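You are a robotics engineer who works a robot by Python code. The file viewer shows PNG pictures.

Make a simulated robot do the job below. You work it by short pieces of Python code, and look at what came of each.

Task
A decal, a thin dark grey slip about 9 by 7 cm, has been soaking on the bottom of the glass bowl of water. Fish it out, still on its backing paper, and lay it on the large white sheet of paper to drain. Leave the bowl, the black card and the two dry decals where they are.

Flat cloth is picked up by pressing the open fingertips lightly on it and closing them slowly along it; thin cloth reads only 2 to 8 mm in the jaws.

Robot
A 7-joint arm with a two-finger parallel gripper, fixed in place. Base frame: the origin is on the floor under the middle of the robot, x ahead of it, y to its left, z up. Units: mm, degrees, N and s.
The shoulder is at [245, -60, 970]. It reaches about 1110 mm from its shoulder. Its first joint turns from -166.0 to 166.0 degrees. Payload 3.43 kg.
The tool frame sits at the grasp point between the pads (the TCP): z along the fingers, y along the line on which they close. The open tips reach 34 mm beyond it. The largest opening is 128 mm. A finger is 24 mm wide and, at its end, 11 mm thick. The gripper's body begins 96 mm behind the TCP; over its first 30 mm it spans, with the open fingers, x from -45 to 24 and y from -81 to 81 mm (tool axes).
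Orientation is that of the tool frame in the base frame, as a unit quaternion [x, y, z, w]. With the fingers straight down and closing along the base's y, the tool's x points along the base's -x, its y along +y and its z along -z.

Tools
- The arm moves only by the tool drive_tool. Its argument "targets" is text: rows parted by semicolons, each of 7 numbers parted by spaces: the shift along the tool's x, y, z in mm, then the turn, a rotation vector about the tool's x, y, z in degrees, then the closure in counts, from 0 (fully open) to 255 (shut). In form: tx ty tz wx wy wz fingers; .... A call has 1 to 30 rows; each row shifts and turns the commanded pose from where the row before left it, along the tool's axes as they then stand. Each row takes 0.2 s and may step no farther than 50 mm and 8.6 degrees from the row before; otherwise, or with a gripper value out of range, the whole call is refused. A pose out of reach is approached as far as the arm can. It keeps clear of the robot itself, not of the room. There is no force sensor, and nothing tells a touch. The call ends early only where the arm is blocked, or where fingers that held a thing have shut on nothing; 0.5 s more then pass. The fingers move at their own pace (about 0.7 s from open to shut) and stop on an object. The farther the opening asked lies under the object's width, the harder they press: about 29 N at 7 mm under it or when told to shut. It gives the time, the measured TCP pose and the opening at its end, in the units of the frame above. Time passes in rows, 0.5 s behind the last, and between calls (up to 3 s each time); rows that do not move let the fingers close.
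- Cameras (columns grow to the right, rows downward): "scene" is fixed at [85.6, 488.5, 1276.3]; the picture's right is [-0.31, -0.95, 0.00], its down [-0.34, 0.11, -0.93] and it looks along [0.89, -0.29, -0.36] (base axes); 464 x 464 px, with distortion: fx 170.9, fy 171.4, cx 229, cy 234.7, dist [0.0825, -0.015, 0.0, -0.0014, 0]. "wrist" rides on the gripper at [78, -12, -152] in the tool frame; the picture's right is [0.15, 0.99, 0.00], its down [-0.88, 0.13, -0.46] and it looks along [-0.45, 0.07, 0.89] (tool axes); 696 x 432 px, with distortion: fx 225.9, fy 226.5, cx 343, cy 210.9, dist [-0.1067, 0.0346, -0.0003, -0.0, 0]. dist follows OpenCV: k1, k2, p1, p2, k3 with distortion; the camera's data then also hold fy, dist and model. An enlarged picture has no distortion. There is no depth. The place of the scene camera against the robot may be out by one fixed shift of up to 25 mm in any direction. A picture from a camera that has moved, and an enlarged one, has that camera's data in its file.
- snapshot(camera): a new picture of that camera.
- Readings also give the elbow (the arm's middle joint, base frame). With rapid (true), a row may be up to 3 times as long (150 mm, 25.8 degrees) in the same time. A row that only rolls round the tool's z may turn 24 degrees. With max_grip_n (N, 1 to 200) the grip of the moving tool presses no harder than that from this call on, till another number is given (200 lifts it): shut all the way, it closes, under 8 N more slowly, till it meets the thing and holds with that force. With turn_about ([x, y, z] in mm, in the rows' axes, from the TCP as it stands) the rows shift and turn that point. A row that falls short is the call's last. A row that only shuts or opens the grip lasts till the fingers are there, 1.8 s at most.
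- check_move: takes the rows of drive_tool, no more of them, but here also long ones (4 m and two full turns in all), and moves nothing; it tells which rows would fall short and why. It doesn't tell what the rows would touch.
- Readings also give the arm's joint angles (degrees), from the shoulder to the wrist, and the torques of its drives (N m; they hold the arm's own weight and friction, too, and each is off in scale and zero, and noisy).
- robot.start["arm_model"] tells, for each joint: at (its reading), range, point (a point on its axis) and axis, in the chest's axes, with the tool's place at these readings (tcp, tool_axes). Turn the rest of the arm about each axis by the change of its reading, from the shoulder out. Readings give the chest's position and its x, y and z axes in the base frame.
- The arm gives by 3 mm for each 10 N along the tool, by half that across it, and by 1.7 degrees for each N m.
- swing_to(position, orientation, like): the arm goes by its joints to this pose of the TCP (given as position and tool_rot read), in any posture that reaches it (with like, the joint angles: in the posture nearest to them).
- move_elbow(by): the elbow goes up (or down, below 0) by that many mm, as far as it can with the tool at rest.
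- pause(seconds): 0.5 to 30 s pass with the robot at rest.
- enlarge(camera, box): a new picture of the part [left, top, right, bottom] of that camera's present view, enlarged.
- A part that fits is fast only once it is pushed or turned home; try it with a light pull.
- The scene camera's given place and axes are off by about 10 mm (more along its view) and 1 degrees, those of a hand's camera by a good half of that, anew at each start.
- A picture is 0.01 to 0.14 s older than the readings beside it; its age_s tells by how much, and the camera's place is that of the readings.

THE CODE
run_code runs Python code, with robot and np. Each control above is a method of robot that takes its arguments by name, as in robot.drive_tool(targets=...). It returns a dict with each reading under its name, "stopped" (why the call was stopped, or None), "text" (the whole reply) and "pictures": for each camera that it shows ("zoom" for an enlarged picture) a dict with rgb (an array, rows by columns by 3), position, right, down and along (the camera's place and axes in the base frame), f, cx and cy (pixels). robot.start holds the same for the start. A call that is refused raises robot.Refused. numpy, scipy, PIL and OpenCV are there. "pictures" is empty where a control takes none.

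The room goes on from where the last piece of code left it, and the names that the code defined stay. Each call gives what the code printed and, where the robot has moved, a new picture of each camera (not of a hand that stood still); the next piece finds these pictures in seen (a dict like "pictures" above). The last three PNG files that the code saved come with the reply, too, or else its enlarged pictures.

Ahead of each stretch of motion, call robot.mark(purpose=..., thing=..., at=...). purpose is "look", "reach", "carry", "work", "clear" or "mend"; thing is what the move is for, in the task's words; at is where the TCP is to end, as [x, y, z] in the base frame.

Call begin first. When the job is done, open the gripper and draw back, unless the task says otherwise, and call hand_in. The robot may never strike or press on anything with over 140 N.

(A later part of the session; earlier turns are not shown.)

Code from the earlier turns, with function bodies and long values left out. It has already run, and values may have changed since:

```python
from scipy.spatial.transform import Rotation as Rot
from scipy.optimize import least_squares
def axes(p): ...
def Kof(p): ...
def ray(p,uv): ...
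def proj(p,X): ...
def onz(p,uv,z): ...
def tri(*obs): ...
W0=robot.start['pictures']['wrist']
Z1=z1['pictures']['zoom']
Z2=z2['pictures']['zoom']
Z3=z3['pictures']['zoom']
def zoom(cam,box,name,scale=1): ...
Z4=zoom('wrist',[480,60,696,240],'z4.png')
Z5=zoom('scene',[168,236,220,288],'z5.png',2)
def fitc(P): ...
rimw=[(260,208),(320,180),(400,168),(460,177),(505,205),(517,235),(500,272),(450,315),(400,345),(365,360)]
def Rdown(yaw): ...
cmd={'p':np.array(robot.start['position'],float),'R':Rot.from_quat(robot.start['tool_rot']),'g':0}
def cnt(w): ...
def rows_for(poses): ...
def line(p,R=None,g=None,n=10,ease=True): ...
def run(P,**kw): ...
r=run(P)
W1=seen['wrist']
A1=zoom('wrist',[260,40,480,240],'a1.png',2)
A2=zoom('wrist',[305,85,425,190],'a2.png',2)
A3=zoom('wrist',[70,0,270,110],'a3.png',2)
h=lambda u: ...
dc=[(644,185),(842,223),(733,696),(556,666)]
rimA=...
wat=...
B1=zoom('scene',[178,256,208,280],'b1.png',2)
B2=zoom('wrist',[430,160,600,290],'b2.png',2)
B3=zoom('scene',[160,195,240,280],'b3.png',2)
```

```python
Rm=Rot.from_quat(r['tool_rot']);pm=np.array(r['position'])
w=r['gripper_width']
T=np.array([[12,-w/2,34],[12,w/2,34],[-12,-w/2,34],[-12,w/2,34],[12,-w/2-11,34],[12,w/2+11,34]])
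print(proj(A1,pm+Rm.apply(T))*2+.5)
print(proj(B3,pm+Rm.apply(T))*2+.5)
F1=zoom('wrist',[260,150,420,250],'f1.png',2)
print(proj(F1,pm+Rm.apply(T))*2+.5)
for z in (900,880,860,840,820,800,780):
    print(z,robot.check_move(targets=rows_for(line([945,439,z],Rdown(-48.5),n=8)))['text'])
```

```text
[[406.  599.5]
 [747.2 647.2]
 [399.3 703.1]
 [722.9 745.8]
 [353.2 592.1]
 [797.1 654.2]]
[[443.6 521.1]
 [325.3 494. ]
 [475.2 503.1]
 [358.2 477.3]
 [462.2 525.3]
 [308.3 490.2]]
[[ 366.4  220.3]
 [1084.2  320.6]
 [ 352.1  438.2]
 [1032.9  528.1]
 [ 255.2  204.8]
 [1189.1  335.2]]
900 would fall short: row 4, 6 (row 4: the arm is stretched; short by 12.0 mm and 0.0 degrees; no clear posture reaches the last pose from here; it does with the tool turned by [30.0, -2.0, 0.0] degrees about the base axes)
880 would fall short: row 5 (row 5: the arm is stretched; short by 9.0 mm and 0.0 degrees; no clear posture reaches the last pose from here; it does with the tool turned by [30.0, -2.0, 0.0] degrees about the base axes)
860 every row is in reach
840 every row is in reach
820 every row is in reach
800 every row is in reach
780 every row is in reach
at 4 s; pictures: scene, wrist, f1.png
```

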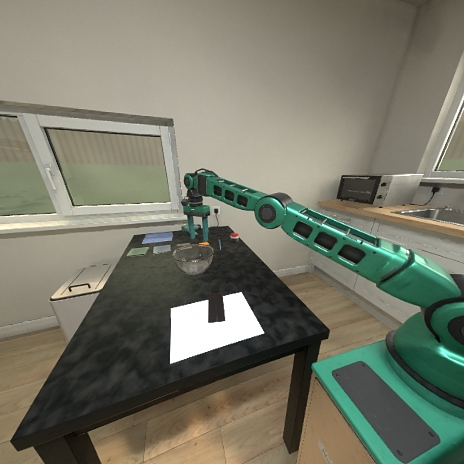

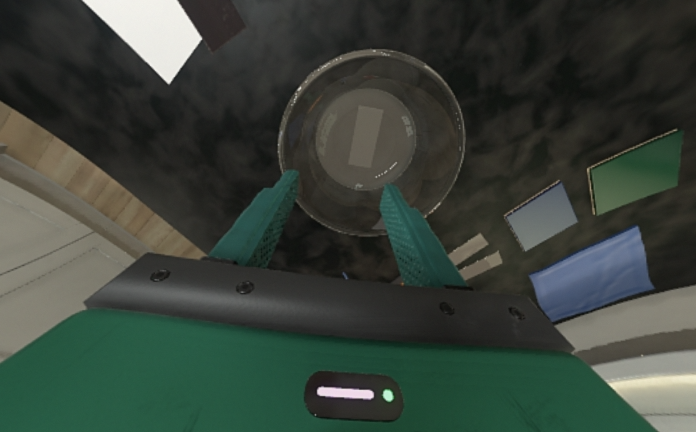

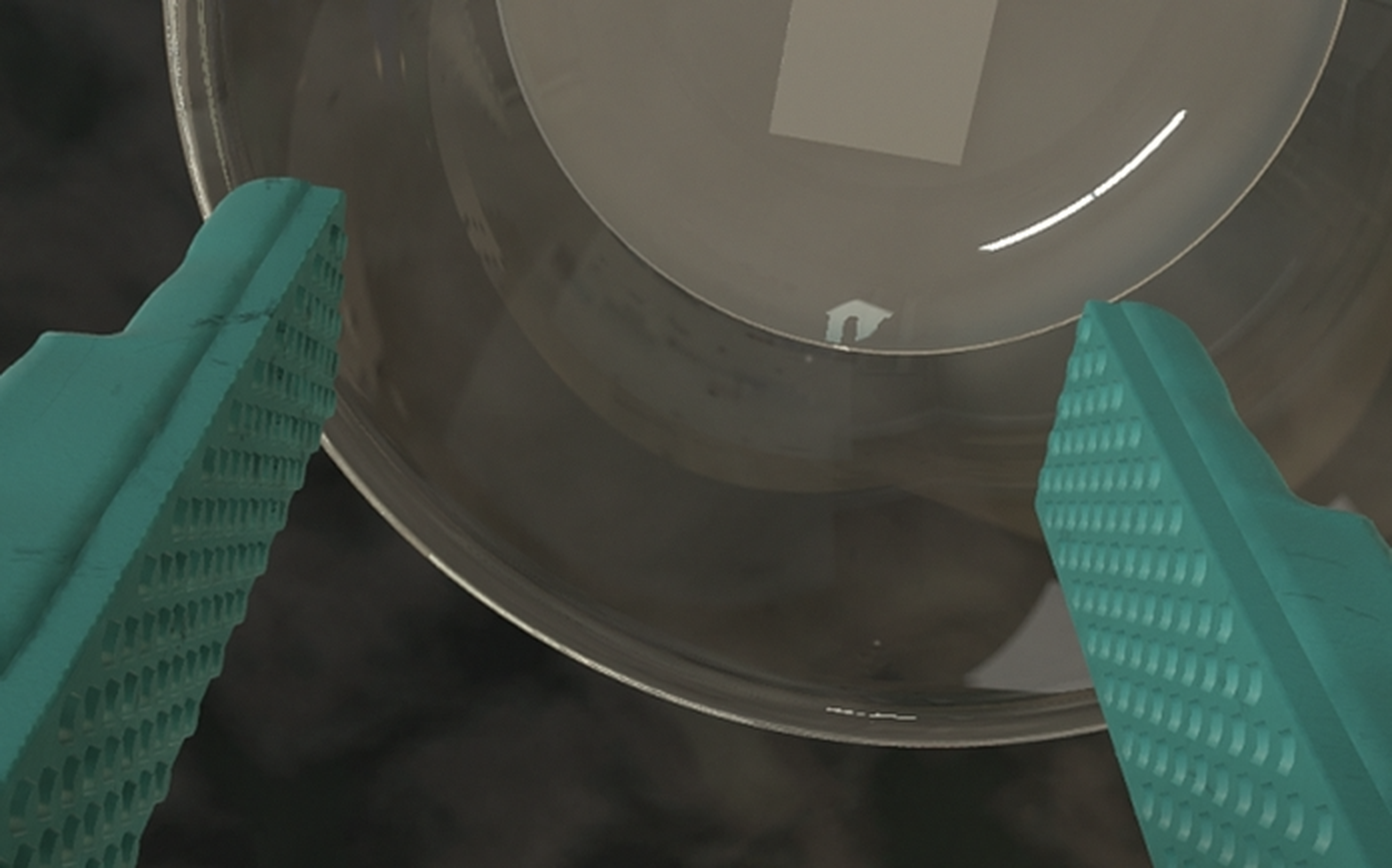

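```python
def adj(p,d):
    A=axes(p);q=dict(p);q['position']=np.array(p['position'])+A@d[:3]
    A2_=A@Rot.from_rotvec(np.radians(d[3:6])).as_matrix()
    q['right'],q['down'],q['along']=A2_.T;return q
p0=np.array(robot.start['position']);R0=Rot.from_quat(robot.start['tool_rot'])
known=[('w',F1,h(u),pm+Rm.apply(t),3) for u,t in zip([(345,190),(1086,300),(335,412),(1036,505)],T[:4])]
known+=[('s',B3,h(u),pm+Rm.apply(t),1.5) for u,t in [((376,482),T[1]),((408,466),T[3]),((499,511),T[0])]]
pts={'sA':[('w',A3,h((681,627))),('w',Z4,(201,333)),('s',Z1,(378.5,245))],
 'sB':[('w',Z4,(522.5,378)),('s',Z1,(173.5,290))],
 'sD':[('w',Z4,(373,34)),('s',Z1,(445,361))],
 'sC':[('s',Z1,(174.5,442.5))],
 'c1':[('w',A3,h((984,427))),('w',Z4,(279,368)),('s',Z2,(389.5,422))],
 'c2':[('w',A3,h((1216,244))),('w',Z4,(334,388)),('s',Z2,(308,429))],
 'c3':[('w',Z4,(434,196)),('s',Z1,(331.5,328))],
 'c4':[('w',Z4,(495,224)),('s',Z1,(282,333))],
 'd1':[('w',B2,h((441,483))),('s',Z5,h((209,249)))],
 'd2':[('w',B2,h((568,602))),('s',Z5,h((155,182)))],
 'd3':[('w',B2,h((601,677))),('s',Z5,h((158,144)))]}
def solve():
    names=list(pts)
    x0=np.r_[np.zeros(12),740,np.concatenate([onz(pts[n][0][1],pts[n][0][2],740)[:2] for n in names])]
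    def res(x):
        d={'w':x[:6],'s':x[6:12]};o=[x[:6]/[3,3,6,.5,.5,.5],x[6:12]/[18,18,22,1,1,1]]
        for c,p,u,X,s in known:o.append((proj(adj(p,d[c]),X)[0]-u)/s)
        for i,n in enumerate(names):
            X=np.r_[x[13+2*i:15+2*i],x[12]+(1 if n[0]=='c' else .4)]
            for c,p,u in pts[n]:o.append((proj(adj(p,d[c]),X)[0]-u)/1.2)
        return np.concatenate(o)
    s=least_squares(res,x0);C=np.linalg.inv(s.jac.T@s.jac)
    print('w',s.x[:6].round(2).tolist(),'s',s.x[6:12].round(2).tolist(),'z',s.x[12],np.sqrt(C[12,12]),'cost',s.cost);print(s.fun)
    return s.x,{n:s.x[13+2*i:15+2*i] for i,n in enumerate(names)}
X,PT=solve();print(PT)
print(np.linalg.norm(PT['sA']-PT['sB']),np.linalg.norm(PT['sA']-PT['sD']))
dw,ds=X[:6],X[6:12]
for z in (738,742,746,750):
    q=np.array([onz(adj(A2,dw),h(u),z) for u in dc]);d=(q[2]+q[3]-q[0]-q[1])
    print(z,q.mean(0),[round(float(np.linalg.norm(q[i]-q[(i+1)%4])),1) for i in range(4)],np.degrees(np.arctan2(d[1],d[0])))
for u,v in zip(dc,[(414,602),(257,540),(592,320),(748,372)]):
    print(tri((adj(A2,dw),h(u)),(adj(B1,ds),h(v))))
for z in range(830,851,5):
    print(z,fitc(np.array([onz(adj(A1,dw),h(u),z) for u in rimA])),fitc(np.array([onz(adj(Z3,dw),u,z) for u in rimw])))
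```

```text
w [-0.37, 1.37, 5.26, -0.2, 0.36, -0.27] s [-11.02, 4.34, 27.4, -0.13, -1.21, 0.1] z 737.4814905108916 1.002073224321304 cost 13.100481526342673
[-0.1  0.5  0.9 -0.4  0.7 -0.5 -0.6  0.2  1.2 -0.1 -1.2  0.1  0.7 -0.3
  0.1 -0.7 -0.2  0.2 -0.6  0.8  0.2  0.3  0.6 -0.1 -0.4 -0.3 -0.1  0.2
  0.3 -0.2 -0.2 -0.3 -0.4 -0.1 -0.4  0.4 -0.  -0.2 -0.3 -0.4 -0.   0.
  0.  -0.  -0.5  0.1 -0.3  0.5  0.2 -0.1  0.2  0.3  0.6  0.4  0.2  0.
  0.3 -0.4  0.2  0.1  0.3 -0.4 -1.8  0.8 -2.6 -0.4  0.6 -0.4  0.9 -0.1
  0.9 -0.4  1.4  0.3]
{'sA': array([701. , 259.5]), 'sB': array([698.5, 559.2]), 'sD': array([490.6, 256.8]), 'sC': array([487.7, 556.9]), 'c1': array([721.6, 342.1]), 'c2': array([732.7, 402.9]), 'c3': array([574. , 369.2]), 'c4': array([585. , 429.6]), 'd1': array([1229.6,  511.3]), 'd2': array([1297.6,  526.7]), 'd3': array([1334.6,  524.2])}
299.6819066641628 210.42994253994888
738 [949.1 438.5 738. ] [37.1, 90.4, 37.2, 90.6] -48.056359930171304
742 [948.3 438.6 742. ] [36.7, 89.4, 36.8, 89.6] -48.056359930171354
746 [947.6 438.8 746. ] [36.3, 88.4, 36.4, 88.6] -48.05635993017131
750 [946.9 439.  750. ] [35.9, 87.4, 36.0, 87.6] -48.05635993017124
(array([904.2, 460. , 752.7]), [0.49418302852919865, 0.4941830285291656])
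(array([930.7, 483.8, 753.2]), [0.657225938619334, 0.6572259386195081])
(array([988.9, 419.4, 751.9]), [0.7430230390567051, 0.7430230390566287])
(array([962.4, 395. , 751.6]), [0.33711929689622455, 0.33711929689602305])
830 (array([955.9, 434.8]), np.float64(112.26640999492014), np.float64(0.9369550821496855)) (array([975. , 461.1]), np.float64(117.21339002413413), np.float64(2.0834578969142274))
835 (array([954.6, 435.1]), np.float64(110.16759170872656), np.float64(0.9194387256558045)) (array([968.3, 451.1]), np.float64(115.18223296410899), np.float64(2.0473542553786914))
840 (array([953.3, 435.4]), np.float64(108.06877342252287), np.float64(0.9019223691619125)) (array([961.5, 441.2]), np.float64(113.15107590407784), np.float64(2.011250613843189))
845 (array([951.9, 435.8]), np.float64(105.96995513633271), np.float64(0.8844060126680323)) (array([954.8, 431.2]), np.float64(111.119918844046), np.float64(1.9751469723076778))
850 (array([950.6, 436.1]), np.float64(103.87113685013651), np.float64(0.866889656174149)) (array([948.1, 421.3]), np.float64(109.08876178401714), np.float64(1.9390433307721453))
at 4 s; pictures: none, as the robot has not moved
```

```python
def bez(ctrl,R=None,g=None,n=12,gs=1.0):
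    C=[cmd['p']]+[np.array(c,float) for c in ctrl]
    R=cmd['R'] if R is None else R;g=cmd['g'] if g is None else g
    rv=(cmd['R'].inv()*R).as_rotvec();P=[]
    for i in range(1,n+1):
        s=i/n;s=s*s*(3-2*s);D=list(C)
        while len(D)>1:D=[a+(b-a)*s for a,b in zip(D[:-1],D[1:])]
        P.append((D[0],cmd['R']*Rot.from_rotvec(rv*s),cmd['g']+(g-cmd['g'])*min(1,s/gs)))
    return P
P=bez([[934,408,900],[946,438,865],[947.5,438.7,806]],Rdown(-48.1),cnt(54),n=11,gs=.4)
c=robot.check_move(targets=rows_for(P))['text'];print(c)
for q in P:print(q[0])
if c.startswith('every row'):
    robot.mark(purpose='reach',thing='decal in the glass bowl',at=[947.5,438.7,782])
    r=run(P)
```

```text
every row is in reach
[939.1 404.3 947.6]
[938.4 405.6 938.2]
[938.  408.5 924.5]
[938.5 413.1 908.3]
[939.9 419.3 890.7]
[941.9 425.8 872.3]
[944.1 431.6 853.8]
[945.8 435.7 836.2]
[946.9 437.9 820.9]
[947.4 438.6 810.1]
[947.5 438.7 806. ]
clock: 7.0
position: [951.2, 440.4, 802.3]
tool_rot: [0.41, 0.912, 0.005, 0.0]
gripper_width: 54.0
joint angles: [-36.1, 70.9, 0.5, 26.9, 4.0, 81.0, 80.7]
joint torques: [-0.35, -42.07, -0.13, -10.8, 0.09, 0.07, -0.01]
elbow: [606.6, 200.0, 1080.4]
joints allow a turn about the tool's z of: [100.0, -270.0]
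chest position: [259.3, -0.3, 965.9]
chest axes: [[0.9999, 0.0, -0.0138], [0.0, 1.0, -0.0001], [0.0138, 0.0001, 0.9999]]
stopped None cmd [947.5 438.7 806. ]
at 7 s; pictures: scene, wrist
```

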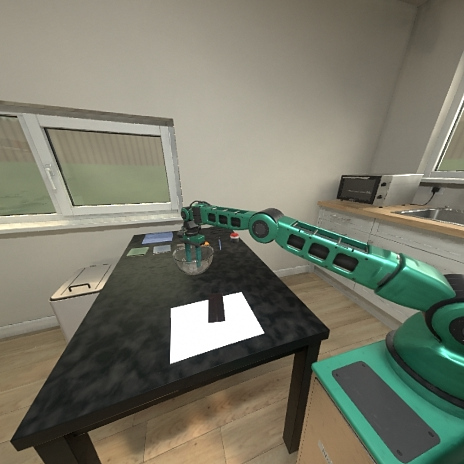

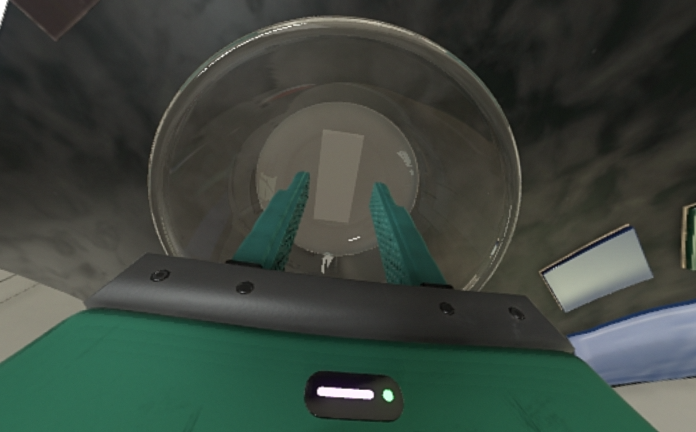

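```python
r2=r;W2=seen['wrist']
C1=zoom('wrist',[250,100,430,240],'c1.png',2)
C2=zoom('scene',[172,240,216,284],'c2.png',2)
C3=zoom('wrist',[0,0,140,90],'c3.png',2)
for z in (742,746,750,754):
    q=np.array([onz(adj(A2,dw),h(u),z) for u in dc]);print(z,(proj(adj(C1,dw),q)*2+.5).round().tolist())
print(Rot.from_quat(r2['tool_rot']).as_matrix().round(4).tolist())
# finer tool orientation from the camera's axes
M0=R0.as_matrix().T@axes(W0);M1=Rm.as_matrix().T@axes(W1)
print((axes(W2)@M0.T).round(4).tolist());print((axes(W2)@M1.T).round(4).tolist())
```

```text
742 [[606.0, 198.0], [854.0, 237.0], [757.0, 758.0], [550.0, 733.0]]
746 [[603.0, 201.0], [852.0, 240.0], [755.0, 763.0], [547.0, 738.0]]
750 [[600.0, 204.0], [851.0, 243.0], [754.0, 769.0], [544.0, 744.0]]
754 [[597.0, 207.0], [850.0, 247.0], [752.0, 775.0], [541.0, 750.0]]
[[-0.6638, 0.7479, 0.0041], [0.7479, 0.6637, 0.0091], [0.0041, 0.0091, -0.9999]]
[[-0.6633, 0.7484, 0.0025], [0.7483, 0.6633, 0.0111], [0.0066, 0.0092, -1.0]]
[[-0.6637, 0.7479, 0.0053], [0.748, 0.6637, 0.0082], [0.0026, 0.0094, -0.9999]]
at 7 s; pictures: c1.png, c2.png, c3.png
```

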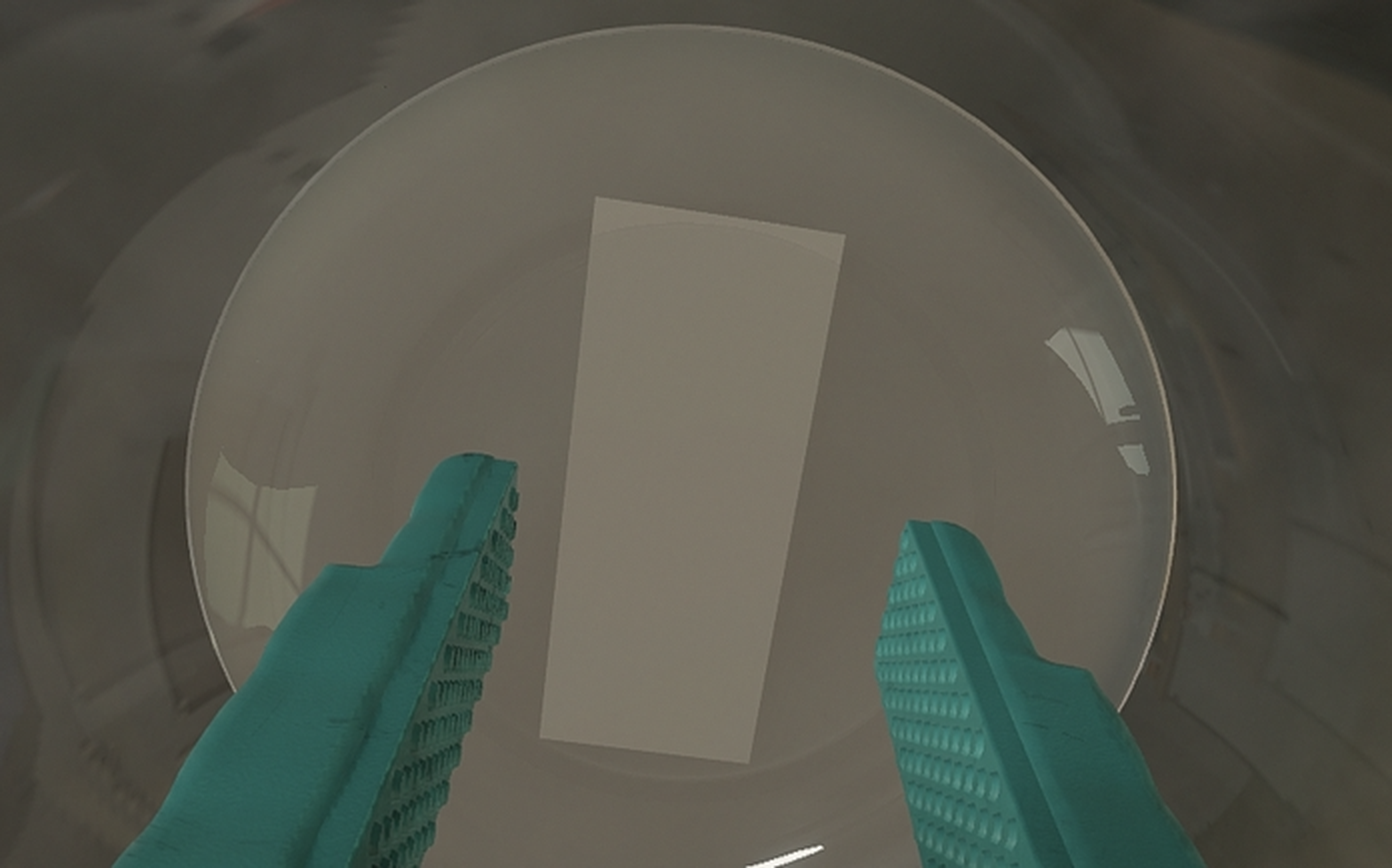

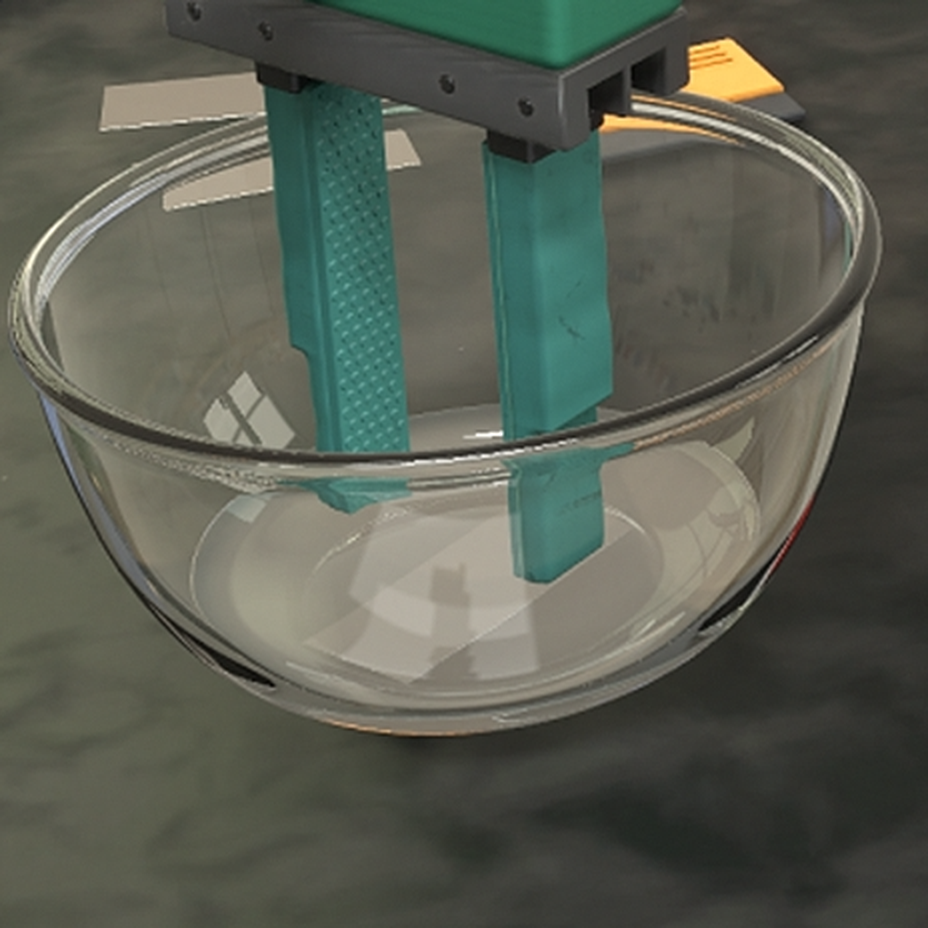

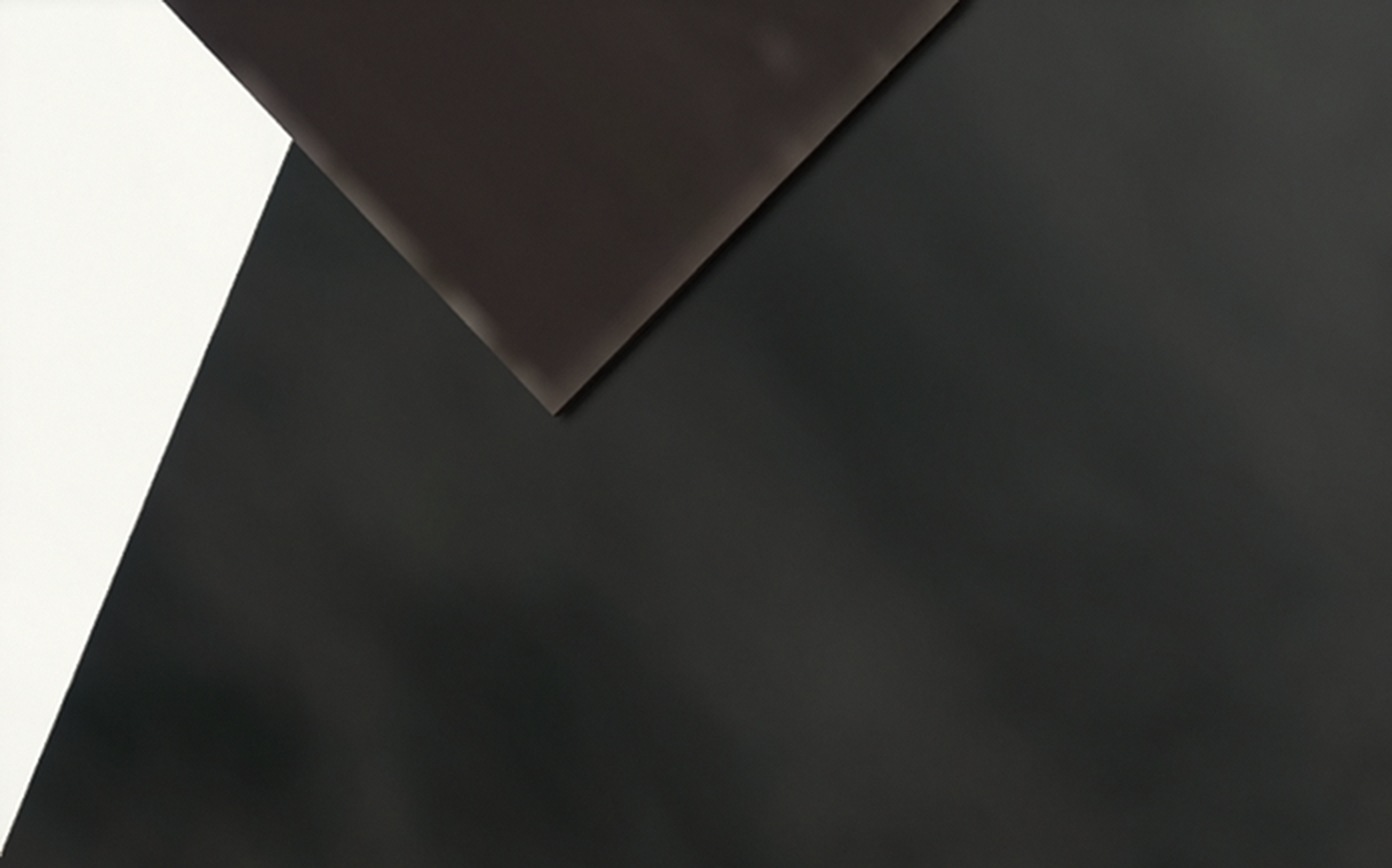

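```python
dc2=[(596,196),(846,235),(749,764),(540,738)]
R2=Rot.from_quat(r2['tool_rot']);p2=np.array(r2['position'])
Q=[]
for u,v,s in zip(dc,dc2,[(414,602),(257,540),(592,320),(748,372)]):
    print(tri((adj(A2,dw),h(u)),(adj(C1,dw),h(v))),tri((adj(B1,ds),h(s)),(adj(C1,dw),h(v))))
for z in (746,749,752,755):
    q=np.array([onz(adj(C1,dw),h(u),z) for u in dc2]);d=(q[2]+q[3]-q[0]-q[1])
    print(z,q.mean(0),[round(float(np.linalg.norm(q[i]-q[(i+1)%4])),1) for i in range(4)],np.degrees(np.arctan2(d[1],d[0])),R2.inv().apply(q.mean(0)-p2))
T2=np.array([[12,-27,34],[12,27,34],[-12,-27,34],[-12,27,34]])
print(proj(adj(C1,dw),p2+R2.apply(T2))*2+.5)
print(proj(adj(C2,ds),p2+R2.apply(T2))*2+.5)
print('card',tri((adj(C3,dw),h((556,415))),(adj(A3,dw),h((984,427))),(adj(Z4,dw),(279,368))))
fl=[(700,222),(836,262),(960,400),(975,520),(850,720),(680,778),(540,750),(400,420),(480,290)]
for z in (740,745,750):print('floor ring',fitc(np.array([onz(adj(C1,dw),h(u),z) for u in fl])))
wat2=[(680,23),(450,80),(280,215),(186,480),(232,688),(1120,710),(1177,500),(1120,280),(950,98)]
for z in (750,755,760,765,770):print('water',z,fitc(np.array([onz(adj(C1,dw),h(u),z) for u in wat2])),fitc(np.array([onz(adj(A2,dw),h(u),z) for u in wat])))
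```

```text
(array([903.8, 459.6, 748.5]), [0.5856530790079498, 0.5856530790079748]) (array([902.9, 460.4, 753.5]), [0.11912852414722822, 0.11912852414709099])
(array([931.4, 483.7, 743.6]), [0.5790449064027524, 0.5790449064025298]) (array([928.9, 484.1, 754.4]), [0.418921171467333, 0.41892117146715135])
(array([989.8, 417.9, 747.6]), [0.5154219783198697, 0.5154219783198037]) (array([986.4, 420. , 753.4]), [0.3516024331155009, 0.35160243311562334])
(array([962.8, 393.9, 747.9]), [0.5281858311387461, 0.528185831138808]) (array([960.7, 395.7, 752.4]), [0.13452416831417965, 0.13452416831407193])
746 [946.7 438.2 746. ] [36.3, 89.3, 36.5, 89.2] -48.09341534868405 [ 1.1 -5.3 56.3]
749 [945.9 438.9 749. ] [35.8, 88.0, 35.9, 87.9] -48.09341534868408 [ 2.2 -5.4 53.3]
752 [945.1 439.6 752. ] [35.3, 86.7, 35.4, 86.6] -48.09341534868406 [ 3.3 -5.5 50.3]
755 [944.3 440.3 755. ] [34.7, 85.4, 34.9, 85.3] -48.093415348684 [ 4.3 -5.6 47.3]
[[533.7 466.7]
 [913.4 522.2]
 [518.7 622.4]
 [878.4 671.8]]
[[511.1 572.4]
 [353.  513.8]
 [573.7 529.6]
 [417.1 473.2]]
card (array([721.2, 342.4, 738.9]), [0.6473482079938924, 0.4854111163107394, 0.18278839155372717])
floor ring (array([950.7, 434.9]), np.float64(48.102975882447105), np.float64(0.6613440139517753))
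floor ring (array([949.3, 436.1]), np.float64(46.95888460452313), np.float64(0.6456144690706573))
floor ring (array([947.9, 437.4]), np.float64(45.81479332661822), np.float64(0.6298849241895237))
water 750 (array([953.7, 433.2]), np.float64(77.53267752245881), np.float64(0.17070433644614047)) (array([954. , 435.2]), np.float64(76.00967940655656), np.float64(0.7642106366031736))
water 755 (array([952.2, 434.5]), np.float64(75.59652429190561), np.float64(0.16644149188767782)) (array([953. , 435.4]), np.float64(74.91586221907797), np.float64(0.7532132644829579))
water 760 (array([950.7, 435.8]), np.float64(73.6603710613413), np.float64(0.16217864732921344)) (array([952. , 435.7]), np.float64(73.82204503160943), np.float64(0.7422158923627776))
water 765 (array([949.2, 437.2]), np.float64(71.72421783078664), np.float64(0.15791580277078976)) (array([951. , 435.9]), np.float64(72.72822784412598), np.float64(0.7312185202425738))
water 770 (array([947.7, 438.5]), np.float64(69.78806460023183), np.float64(0.15365295821235184)) (array([950. , 436.2]), np.float64(71.63441065664523), np.float64(0.7202211481223812))
at 7 s; pictures: none, as the robot has not moved
```

```python
cmd['p']=p2.copy();cmd['R']=R2
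P=bez([[947.0,439.6,794],[947.0,439.6,782]],Rdown(-48.1),cnt(48),n=6,gs=.5)
c=robot.check_move(targets=rows_for(P))['text'];print(c)
if c.startswith('every row'):
    r=run(P)
    D1=zoom('wrist',[250,100,430,240],'d1.png',2)
    D2=zoom('scene',[178,254,210,280],'d2.png',2)
```

```text
every row is in reach
clock: 9.3
position: [944.6, 438.3, 783.4]
tool_rot: [0.406, 0.914, 0.003, 0.0]
gripper_width: 48.1
joint angles: [-36.4, 69.9, 0.5, 31.7, 4.4, 77.4, 80.1]
joint torques: [-0.44, -40.76, -0.12, -11.32, 0.07, 0.24, 0.01]
elbow: [599.9, 203.4, 1087.6]
joints allow a turn about the tool's z of: [110.0, -270.0]
chest position: [259.3, -0.3, 965.9]
chest axes: [[0.9999, 0.0, -0.0138], [0.0, 1.0, 0.0], [0.0138, 0.0, 0.9999]]
stopped None cmd [947.  439.6 782. ]
at 9 s; pictures: scene, wrist, d1.png, d2.png
```

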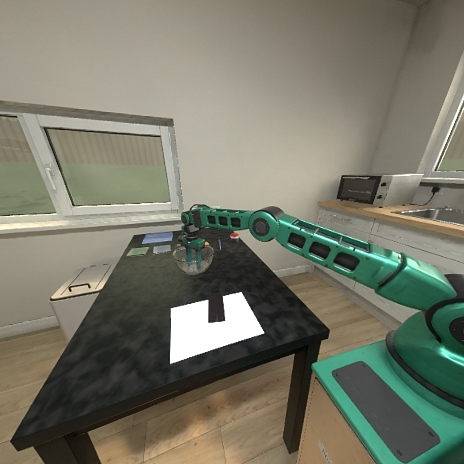

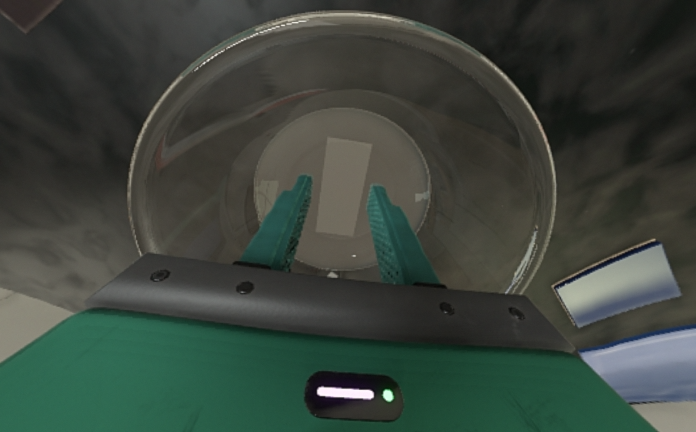

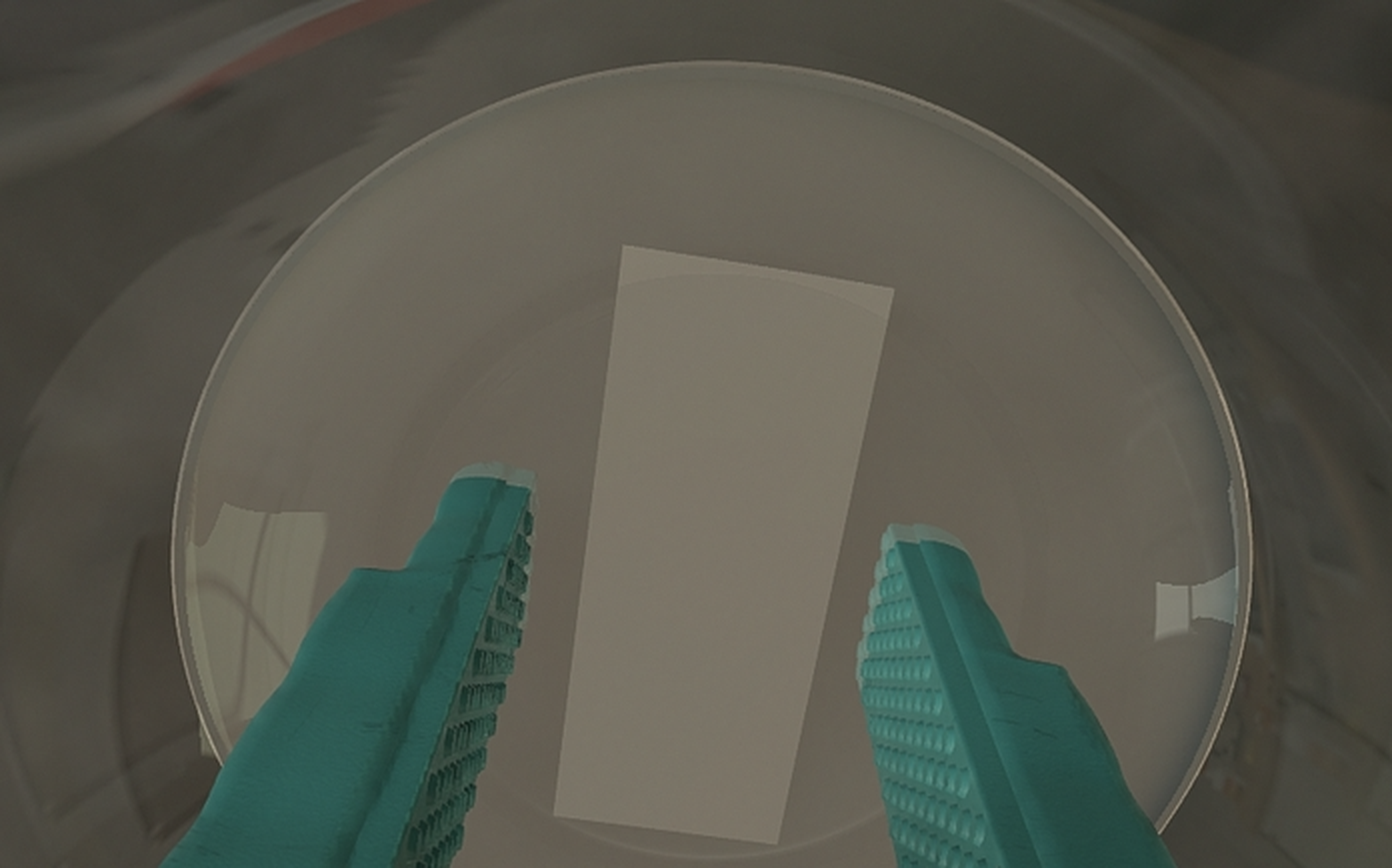

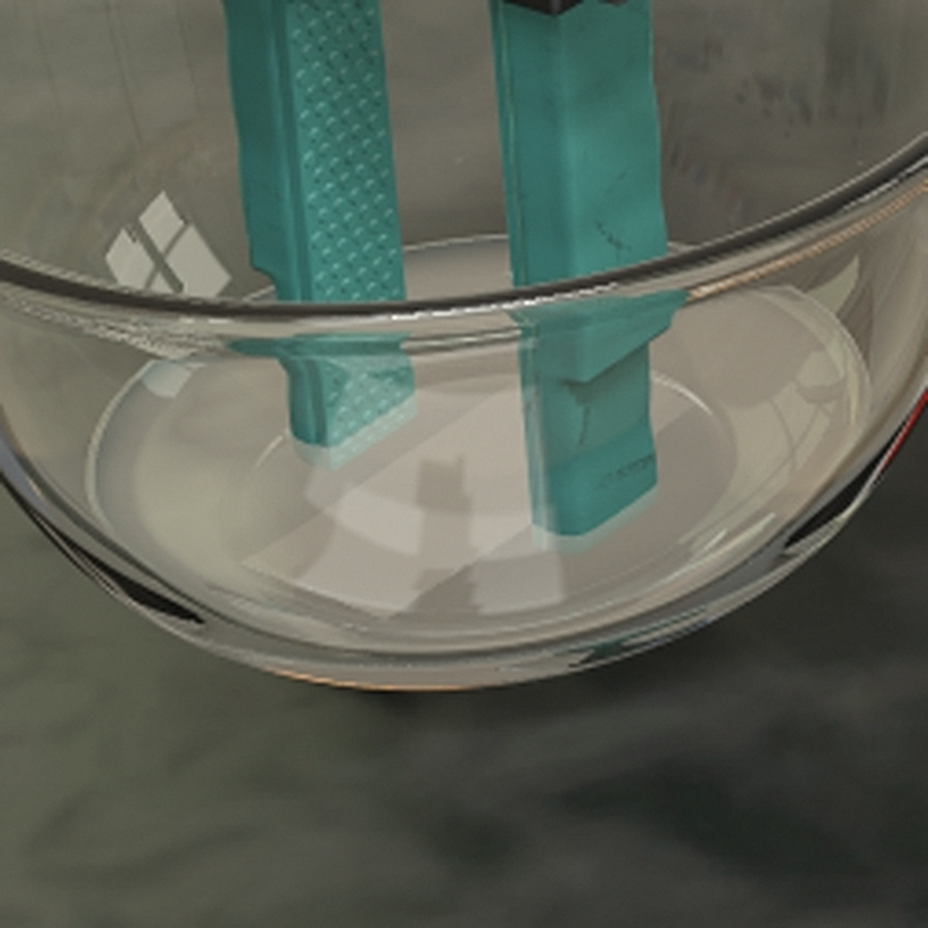

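```python
r3=r
P=line(cmd['p']+[1.0,0.8,-6],n=3)
r=run(P)
E1=zoom('wrist',[250,100,430,240],'e1.png',2)
E2=zoom('scene',[178,254,210,280],'e2.png',2)
```

```text
clock: 10.3
position: [944.6, 437.7, 779.8]
tool_rot: [0.406, 0.914, 0.001, 0.0]
gripper_width: 48.6
joint angles: [-36.4, 70.6, 0.5, 30.8, 4.4, 77.9, 80.1]
joint torques: [-1.83, -38.83, 0.53, -9.53, -0.18, -0.71, 0.0]
elbow: [605.7, 202.9, 1083.2]
joints allow a turn about the tool's z of: [110.0, -270.0]
chest position: [259.2, -0.3, 966.0]
chest axes: [[0.9999, 0.0, -0.0137], [0.0, 1.0, 0.0], [0.0137, 0.0, 0.9999]]
stopped None cmd [948.  440.4 776. ]
at 10 s; pictures: scene, wrist, e1.png, e2.png
```

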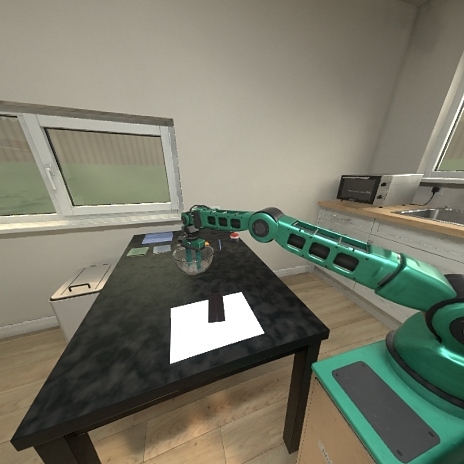

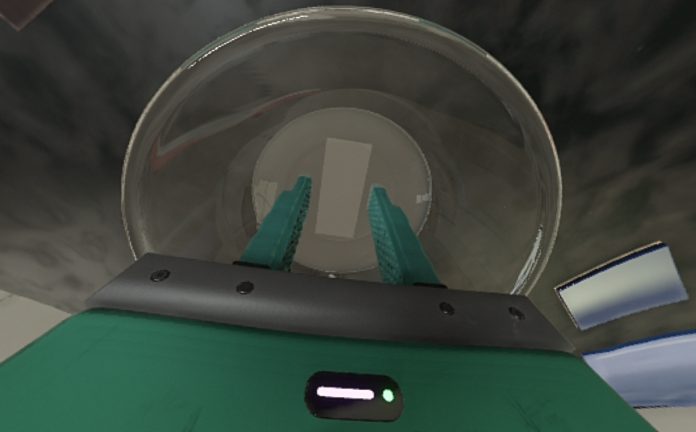

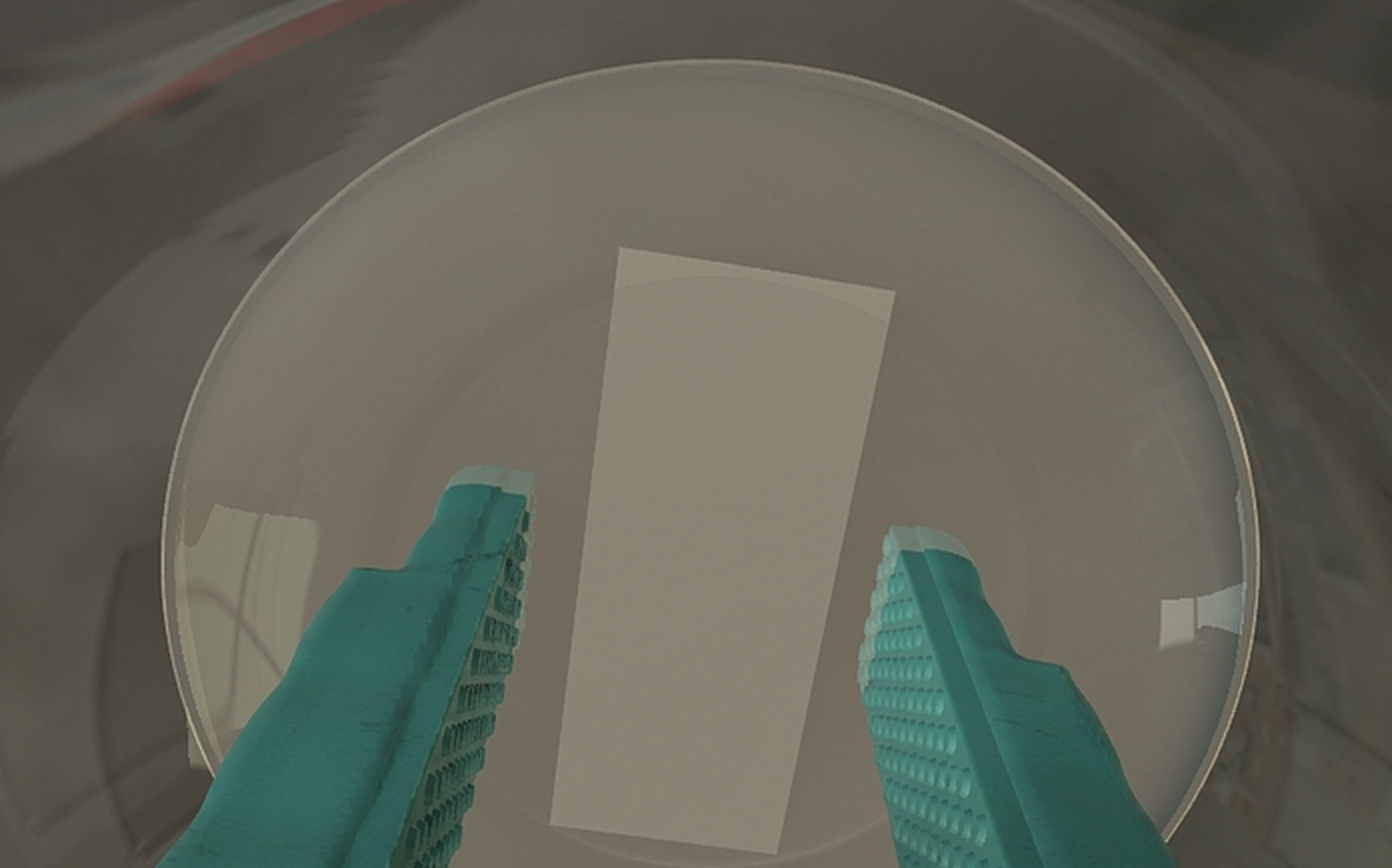

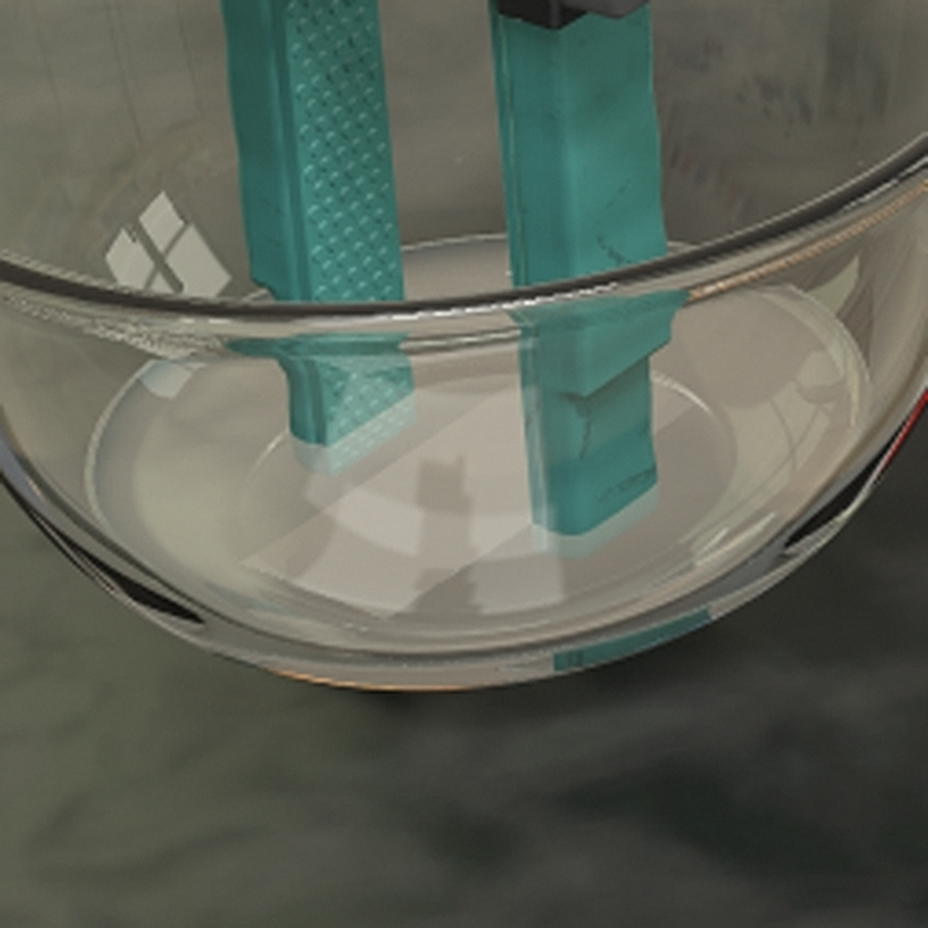

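```python
r4=r
P=line(cmd['p'],g=cnt(27),n=6,ease=False)
P+=[P[-1]]
r=run(P,max_grip_n=10)
G1=zoom('wrist',[250,100,430,240],'g1.png',2)
G2=zoom('scene',[178,254,210,280],'g2.png',2)
```

```text
clock: 12.7
position: [944.3, 437.6, 779.9]
tool_rot: [0.408, 0.913, 0.002, 0.0]
gripper_width: 26.9
joint angles: [-36.3, 70.3, 0.7, 31.3, 4.7, 77.5, 80.1]
joint torques: [-0.22, -35.63, -0.21, -8.91, 0.04, 0.01, 0.01]
elbow: [602.0, 201.3, 1085.6]
joints allow a turn about the tool's z of: [110.0, -270.0]
chest position: [259.1, -0.3, 966.0]
chest axes: [[0.9999, 0.0, -0.0136], [0.0, 1.0, 0.0001], [0.0136, -0.0001, 0.9999]]
stopped None cmd [948.  440.4 776. ]
at 13 s; pictures: scene, wrist, g1.png, g2.png
```

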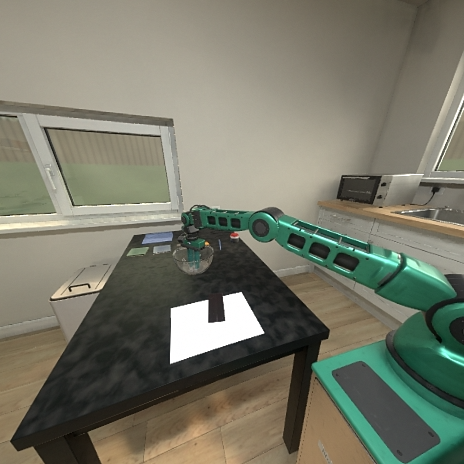

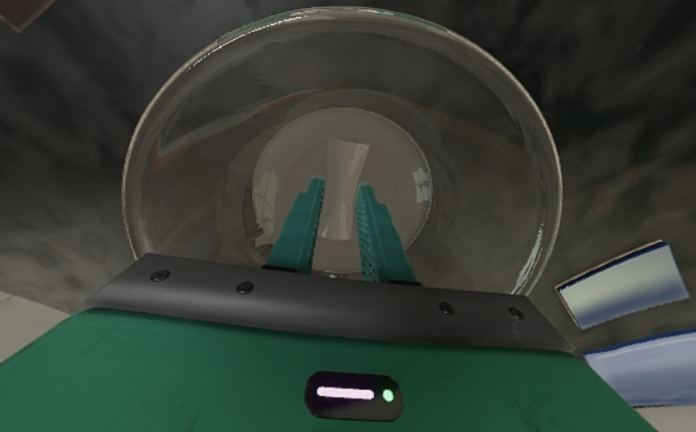

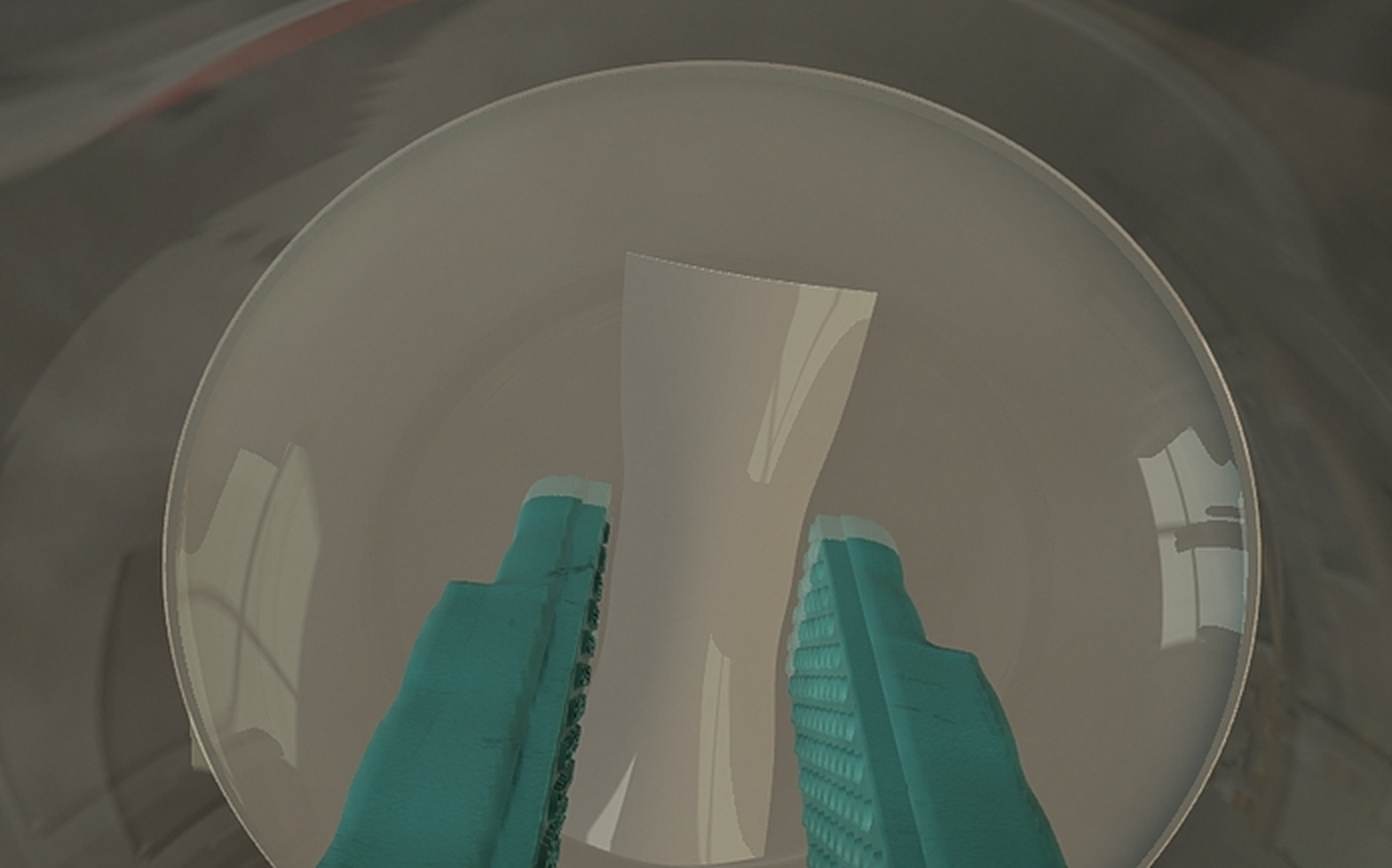

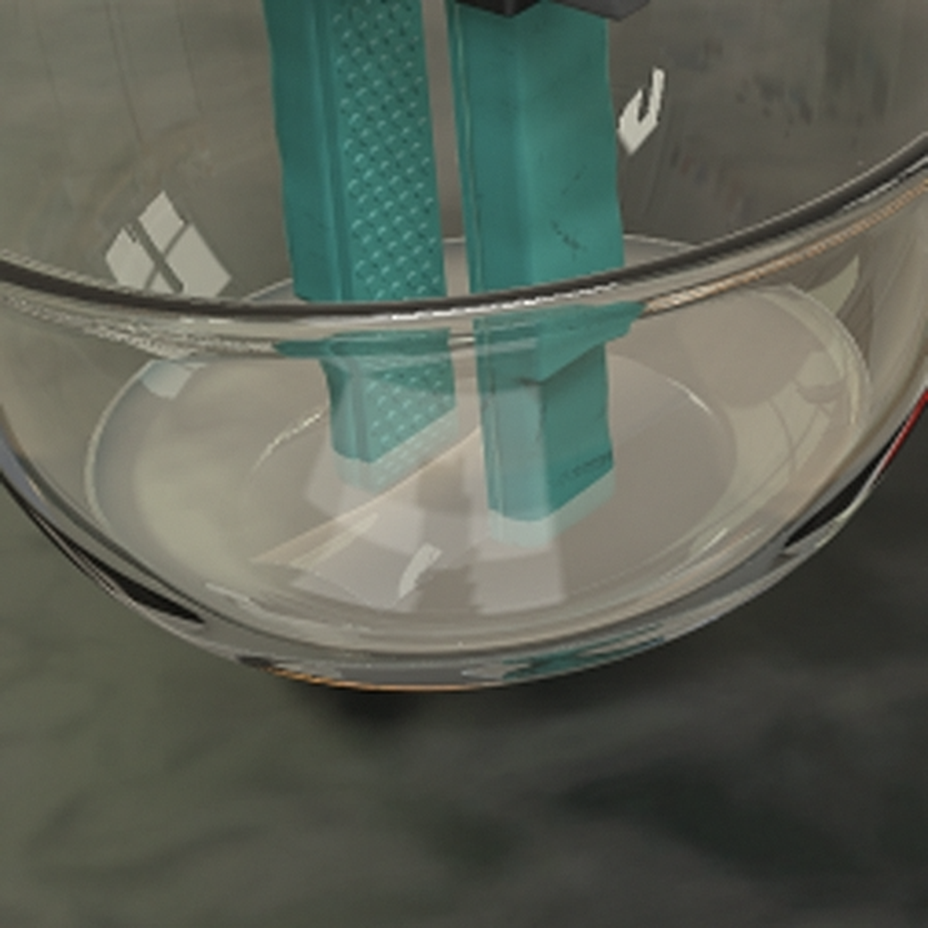

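```python
r5=r
P=line(cmd['p'],g=cnt(6),n=6,ease=False)
r=run(P)
H1=zoom('wrist',[250,110,430,260],'h1.png',2)
H2=zoom('scene',[178,254,210,280],'h2.png',2)
```

```text
clock: 15.3
position: [945.0, 438.2, 779.8]
tool_rot: [0.408, 0.913, 0.001, 0.0]
gripper_width: 6.1
joint angles: [-36.4, 70.9, 0.5, 30.0, 4.7, 78.4, 80.2]
joint torques: [-1.28, -36.5, 0.12, -8.41, -0.07, -0.33, 0.0]
elbow: [602.2, 206.6, 1078.8]
joints allow a turn about the tool's z of: [110.0, -270.0]
chest position: [259.1, -0.4, 966.0]
chest axes: [[0.9999, 0.0, -0.0136], [0.0, 1.0, 0.0001], [0.0136, -0.0001, 0.9999]]
stopped None cmd [948.  440.4 776. ]
at 15 s; pictures: scene, wrist, h1.png, h2.png
```

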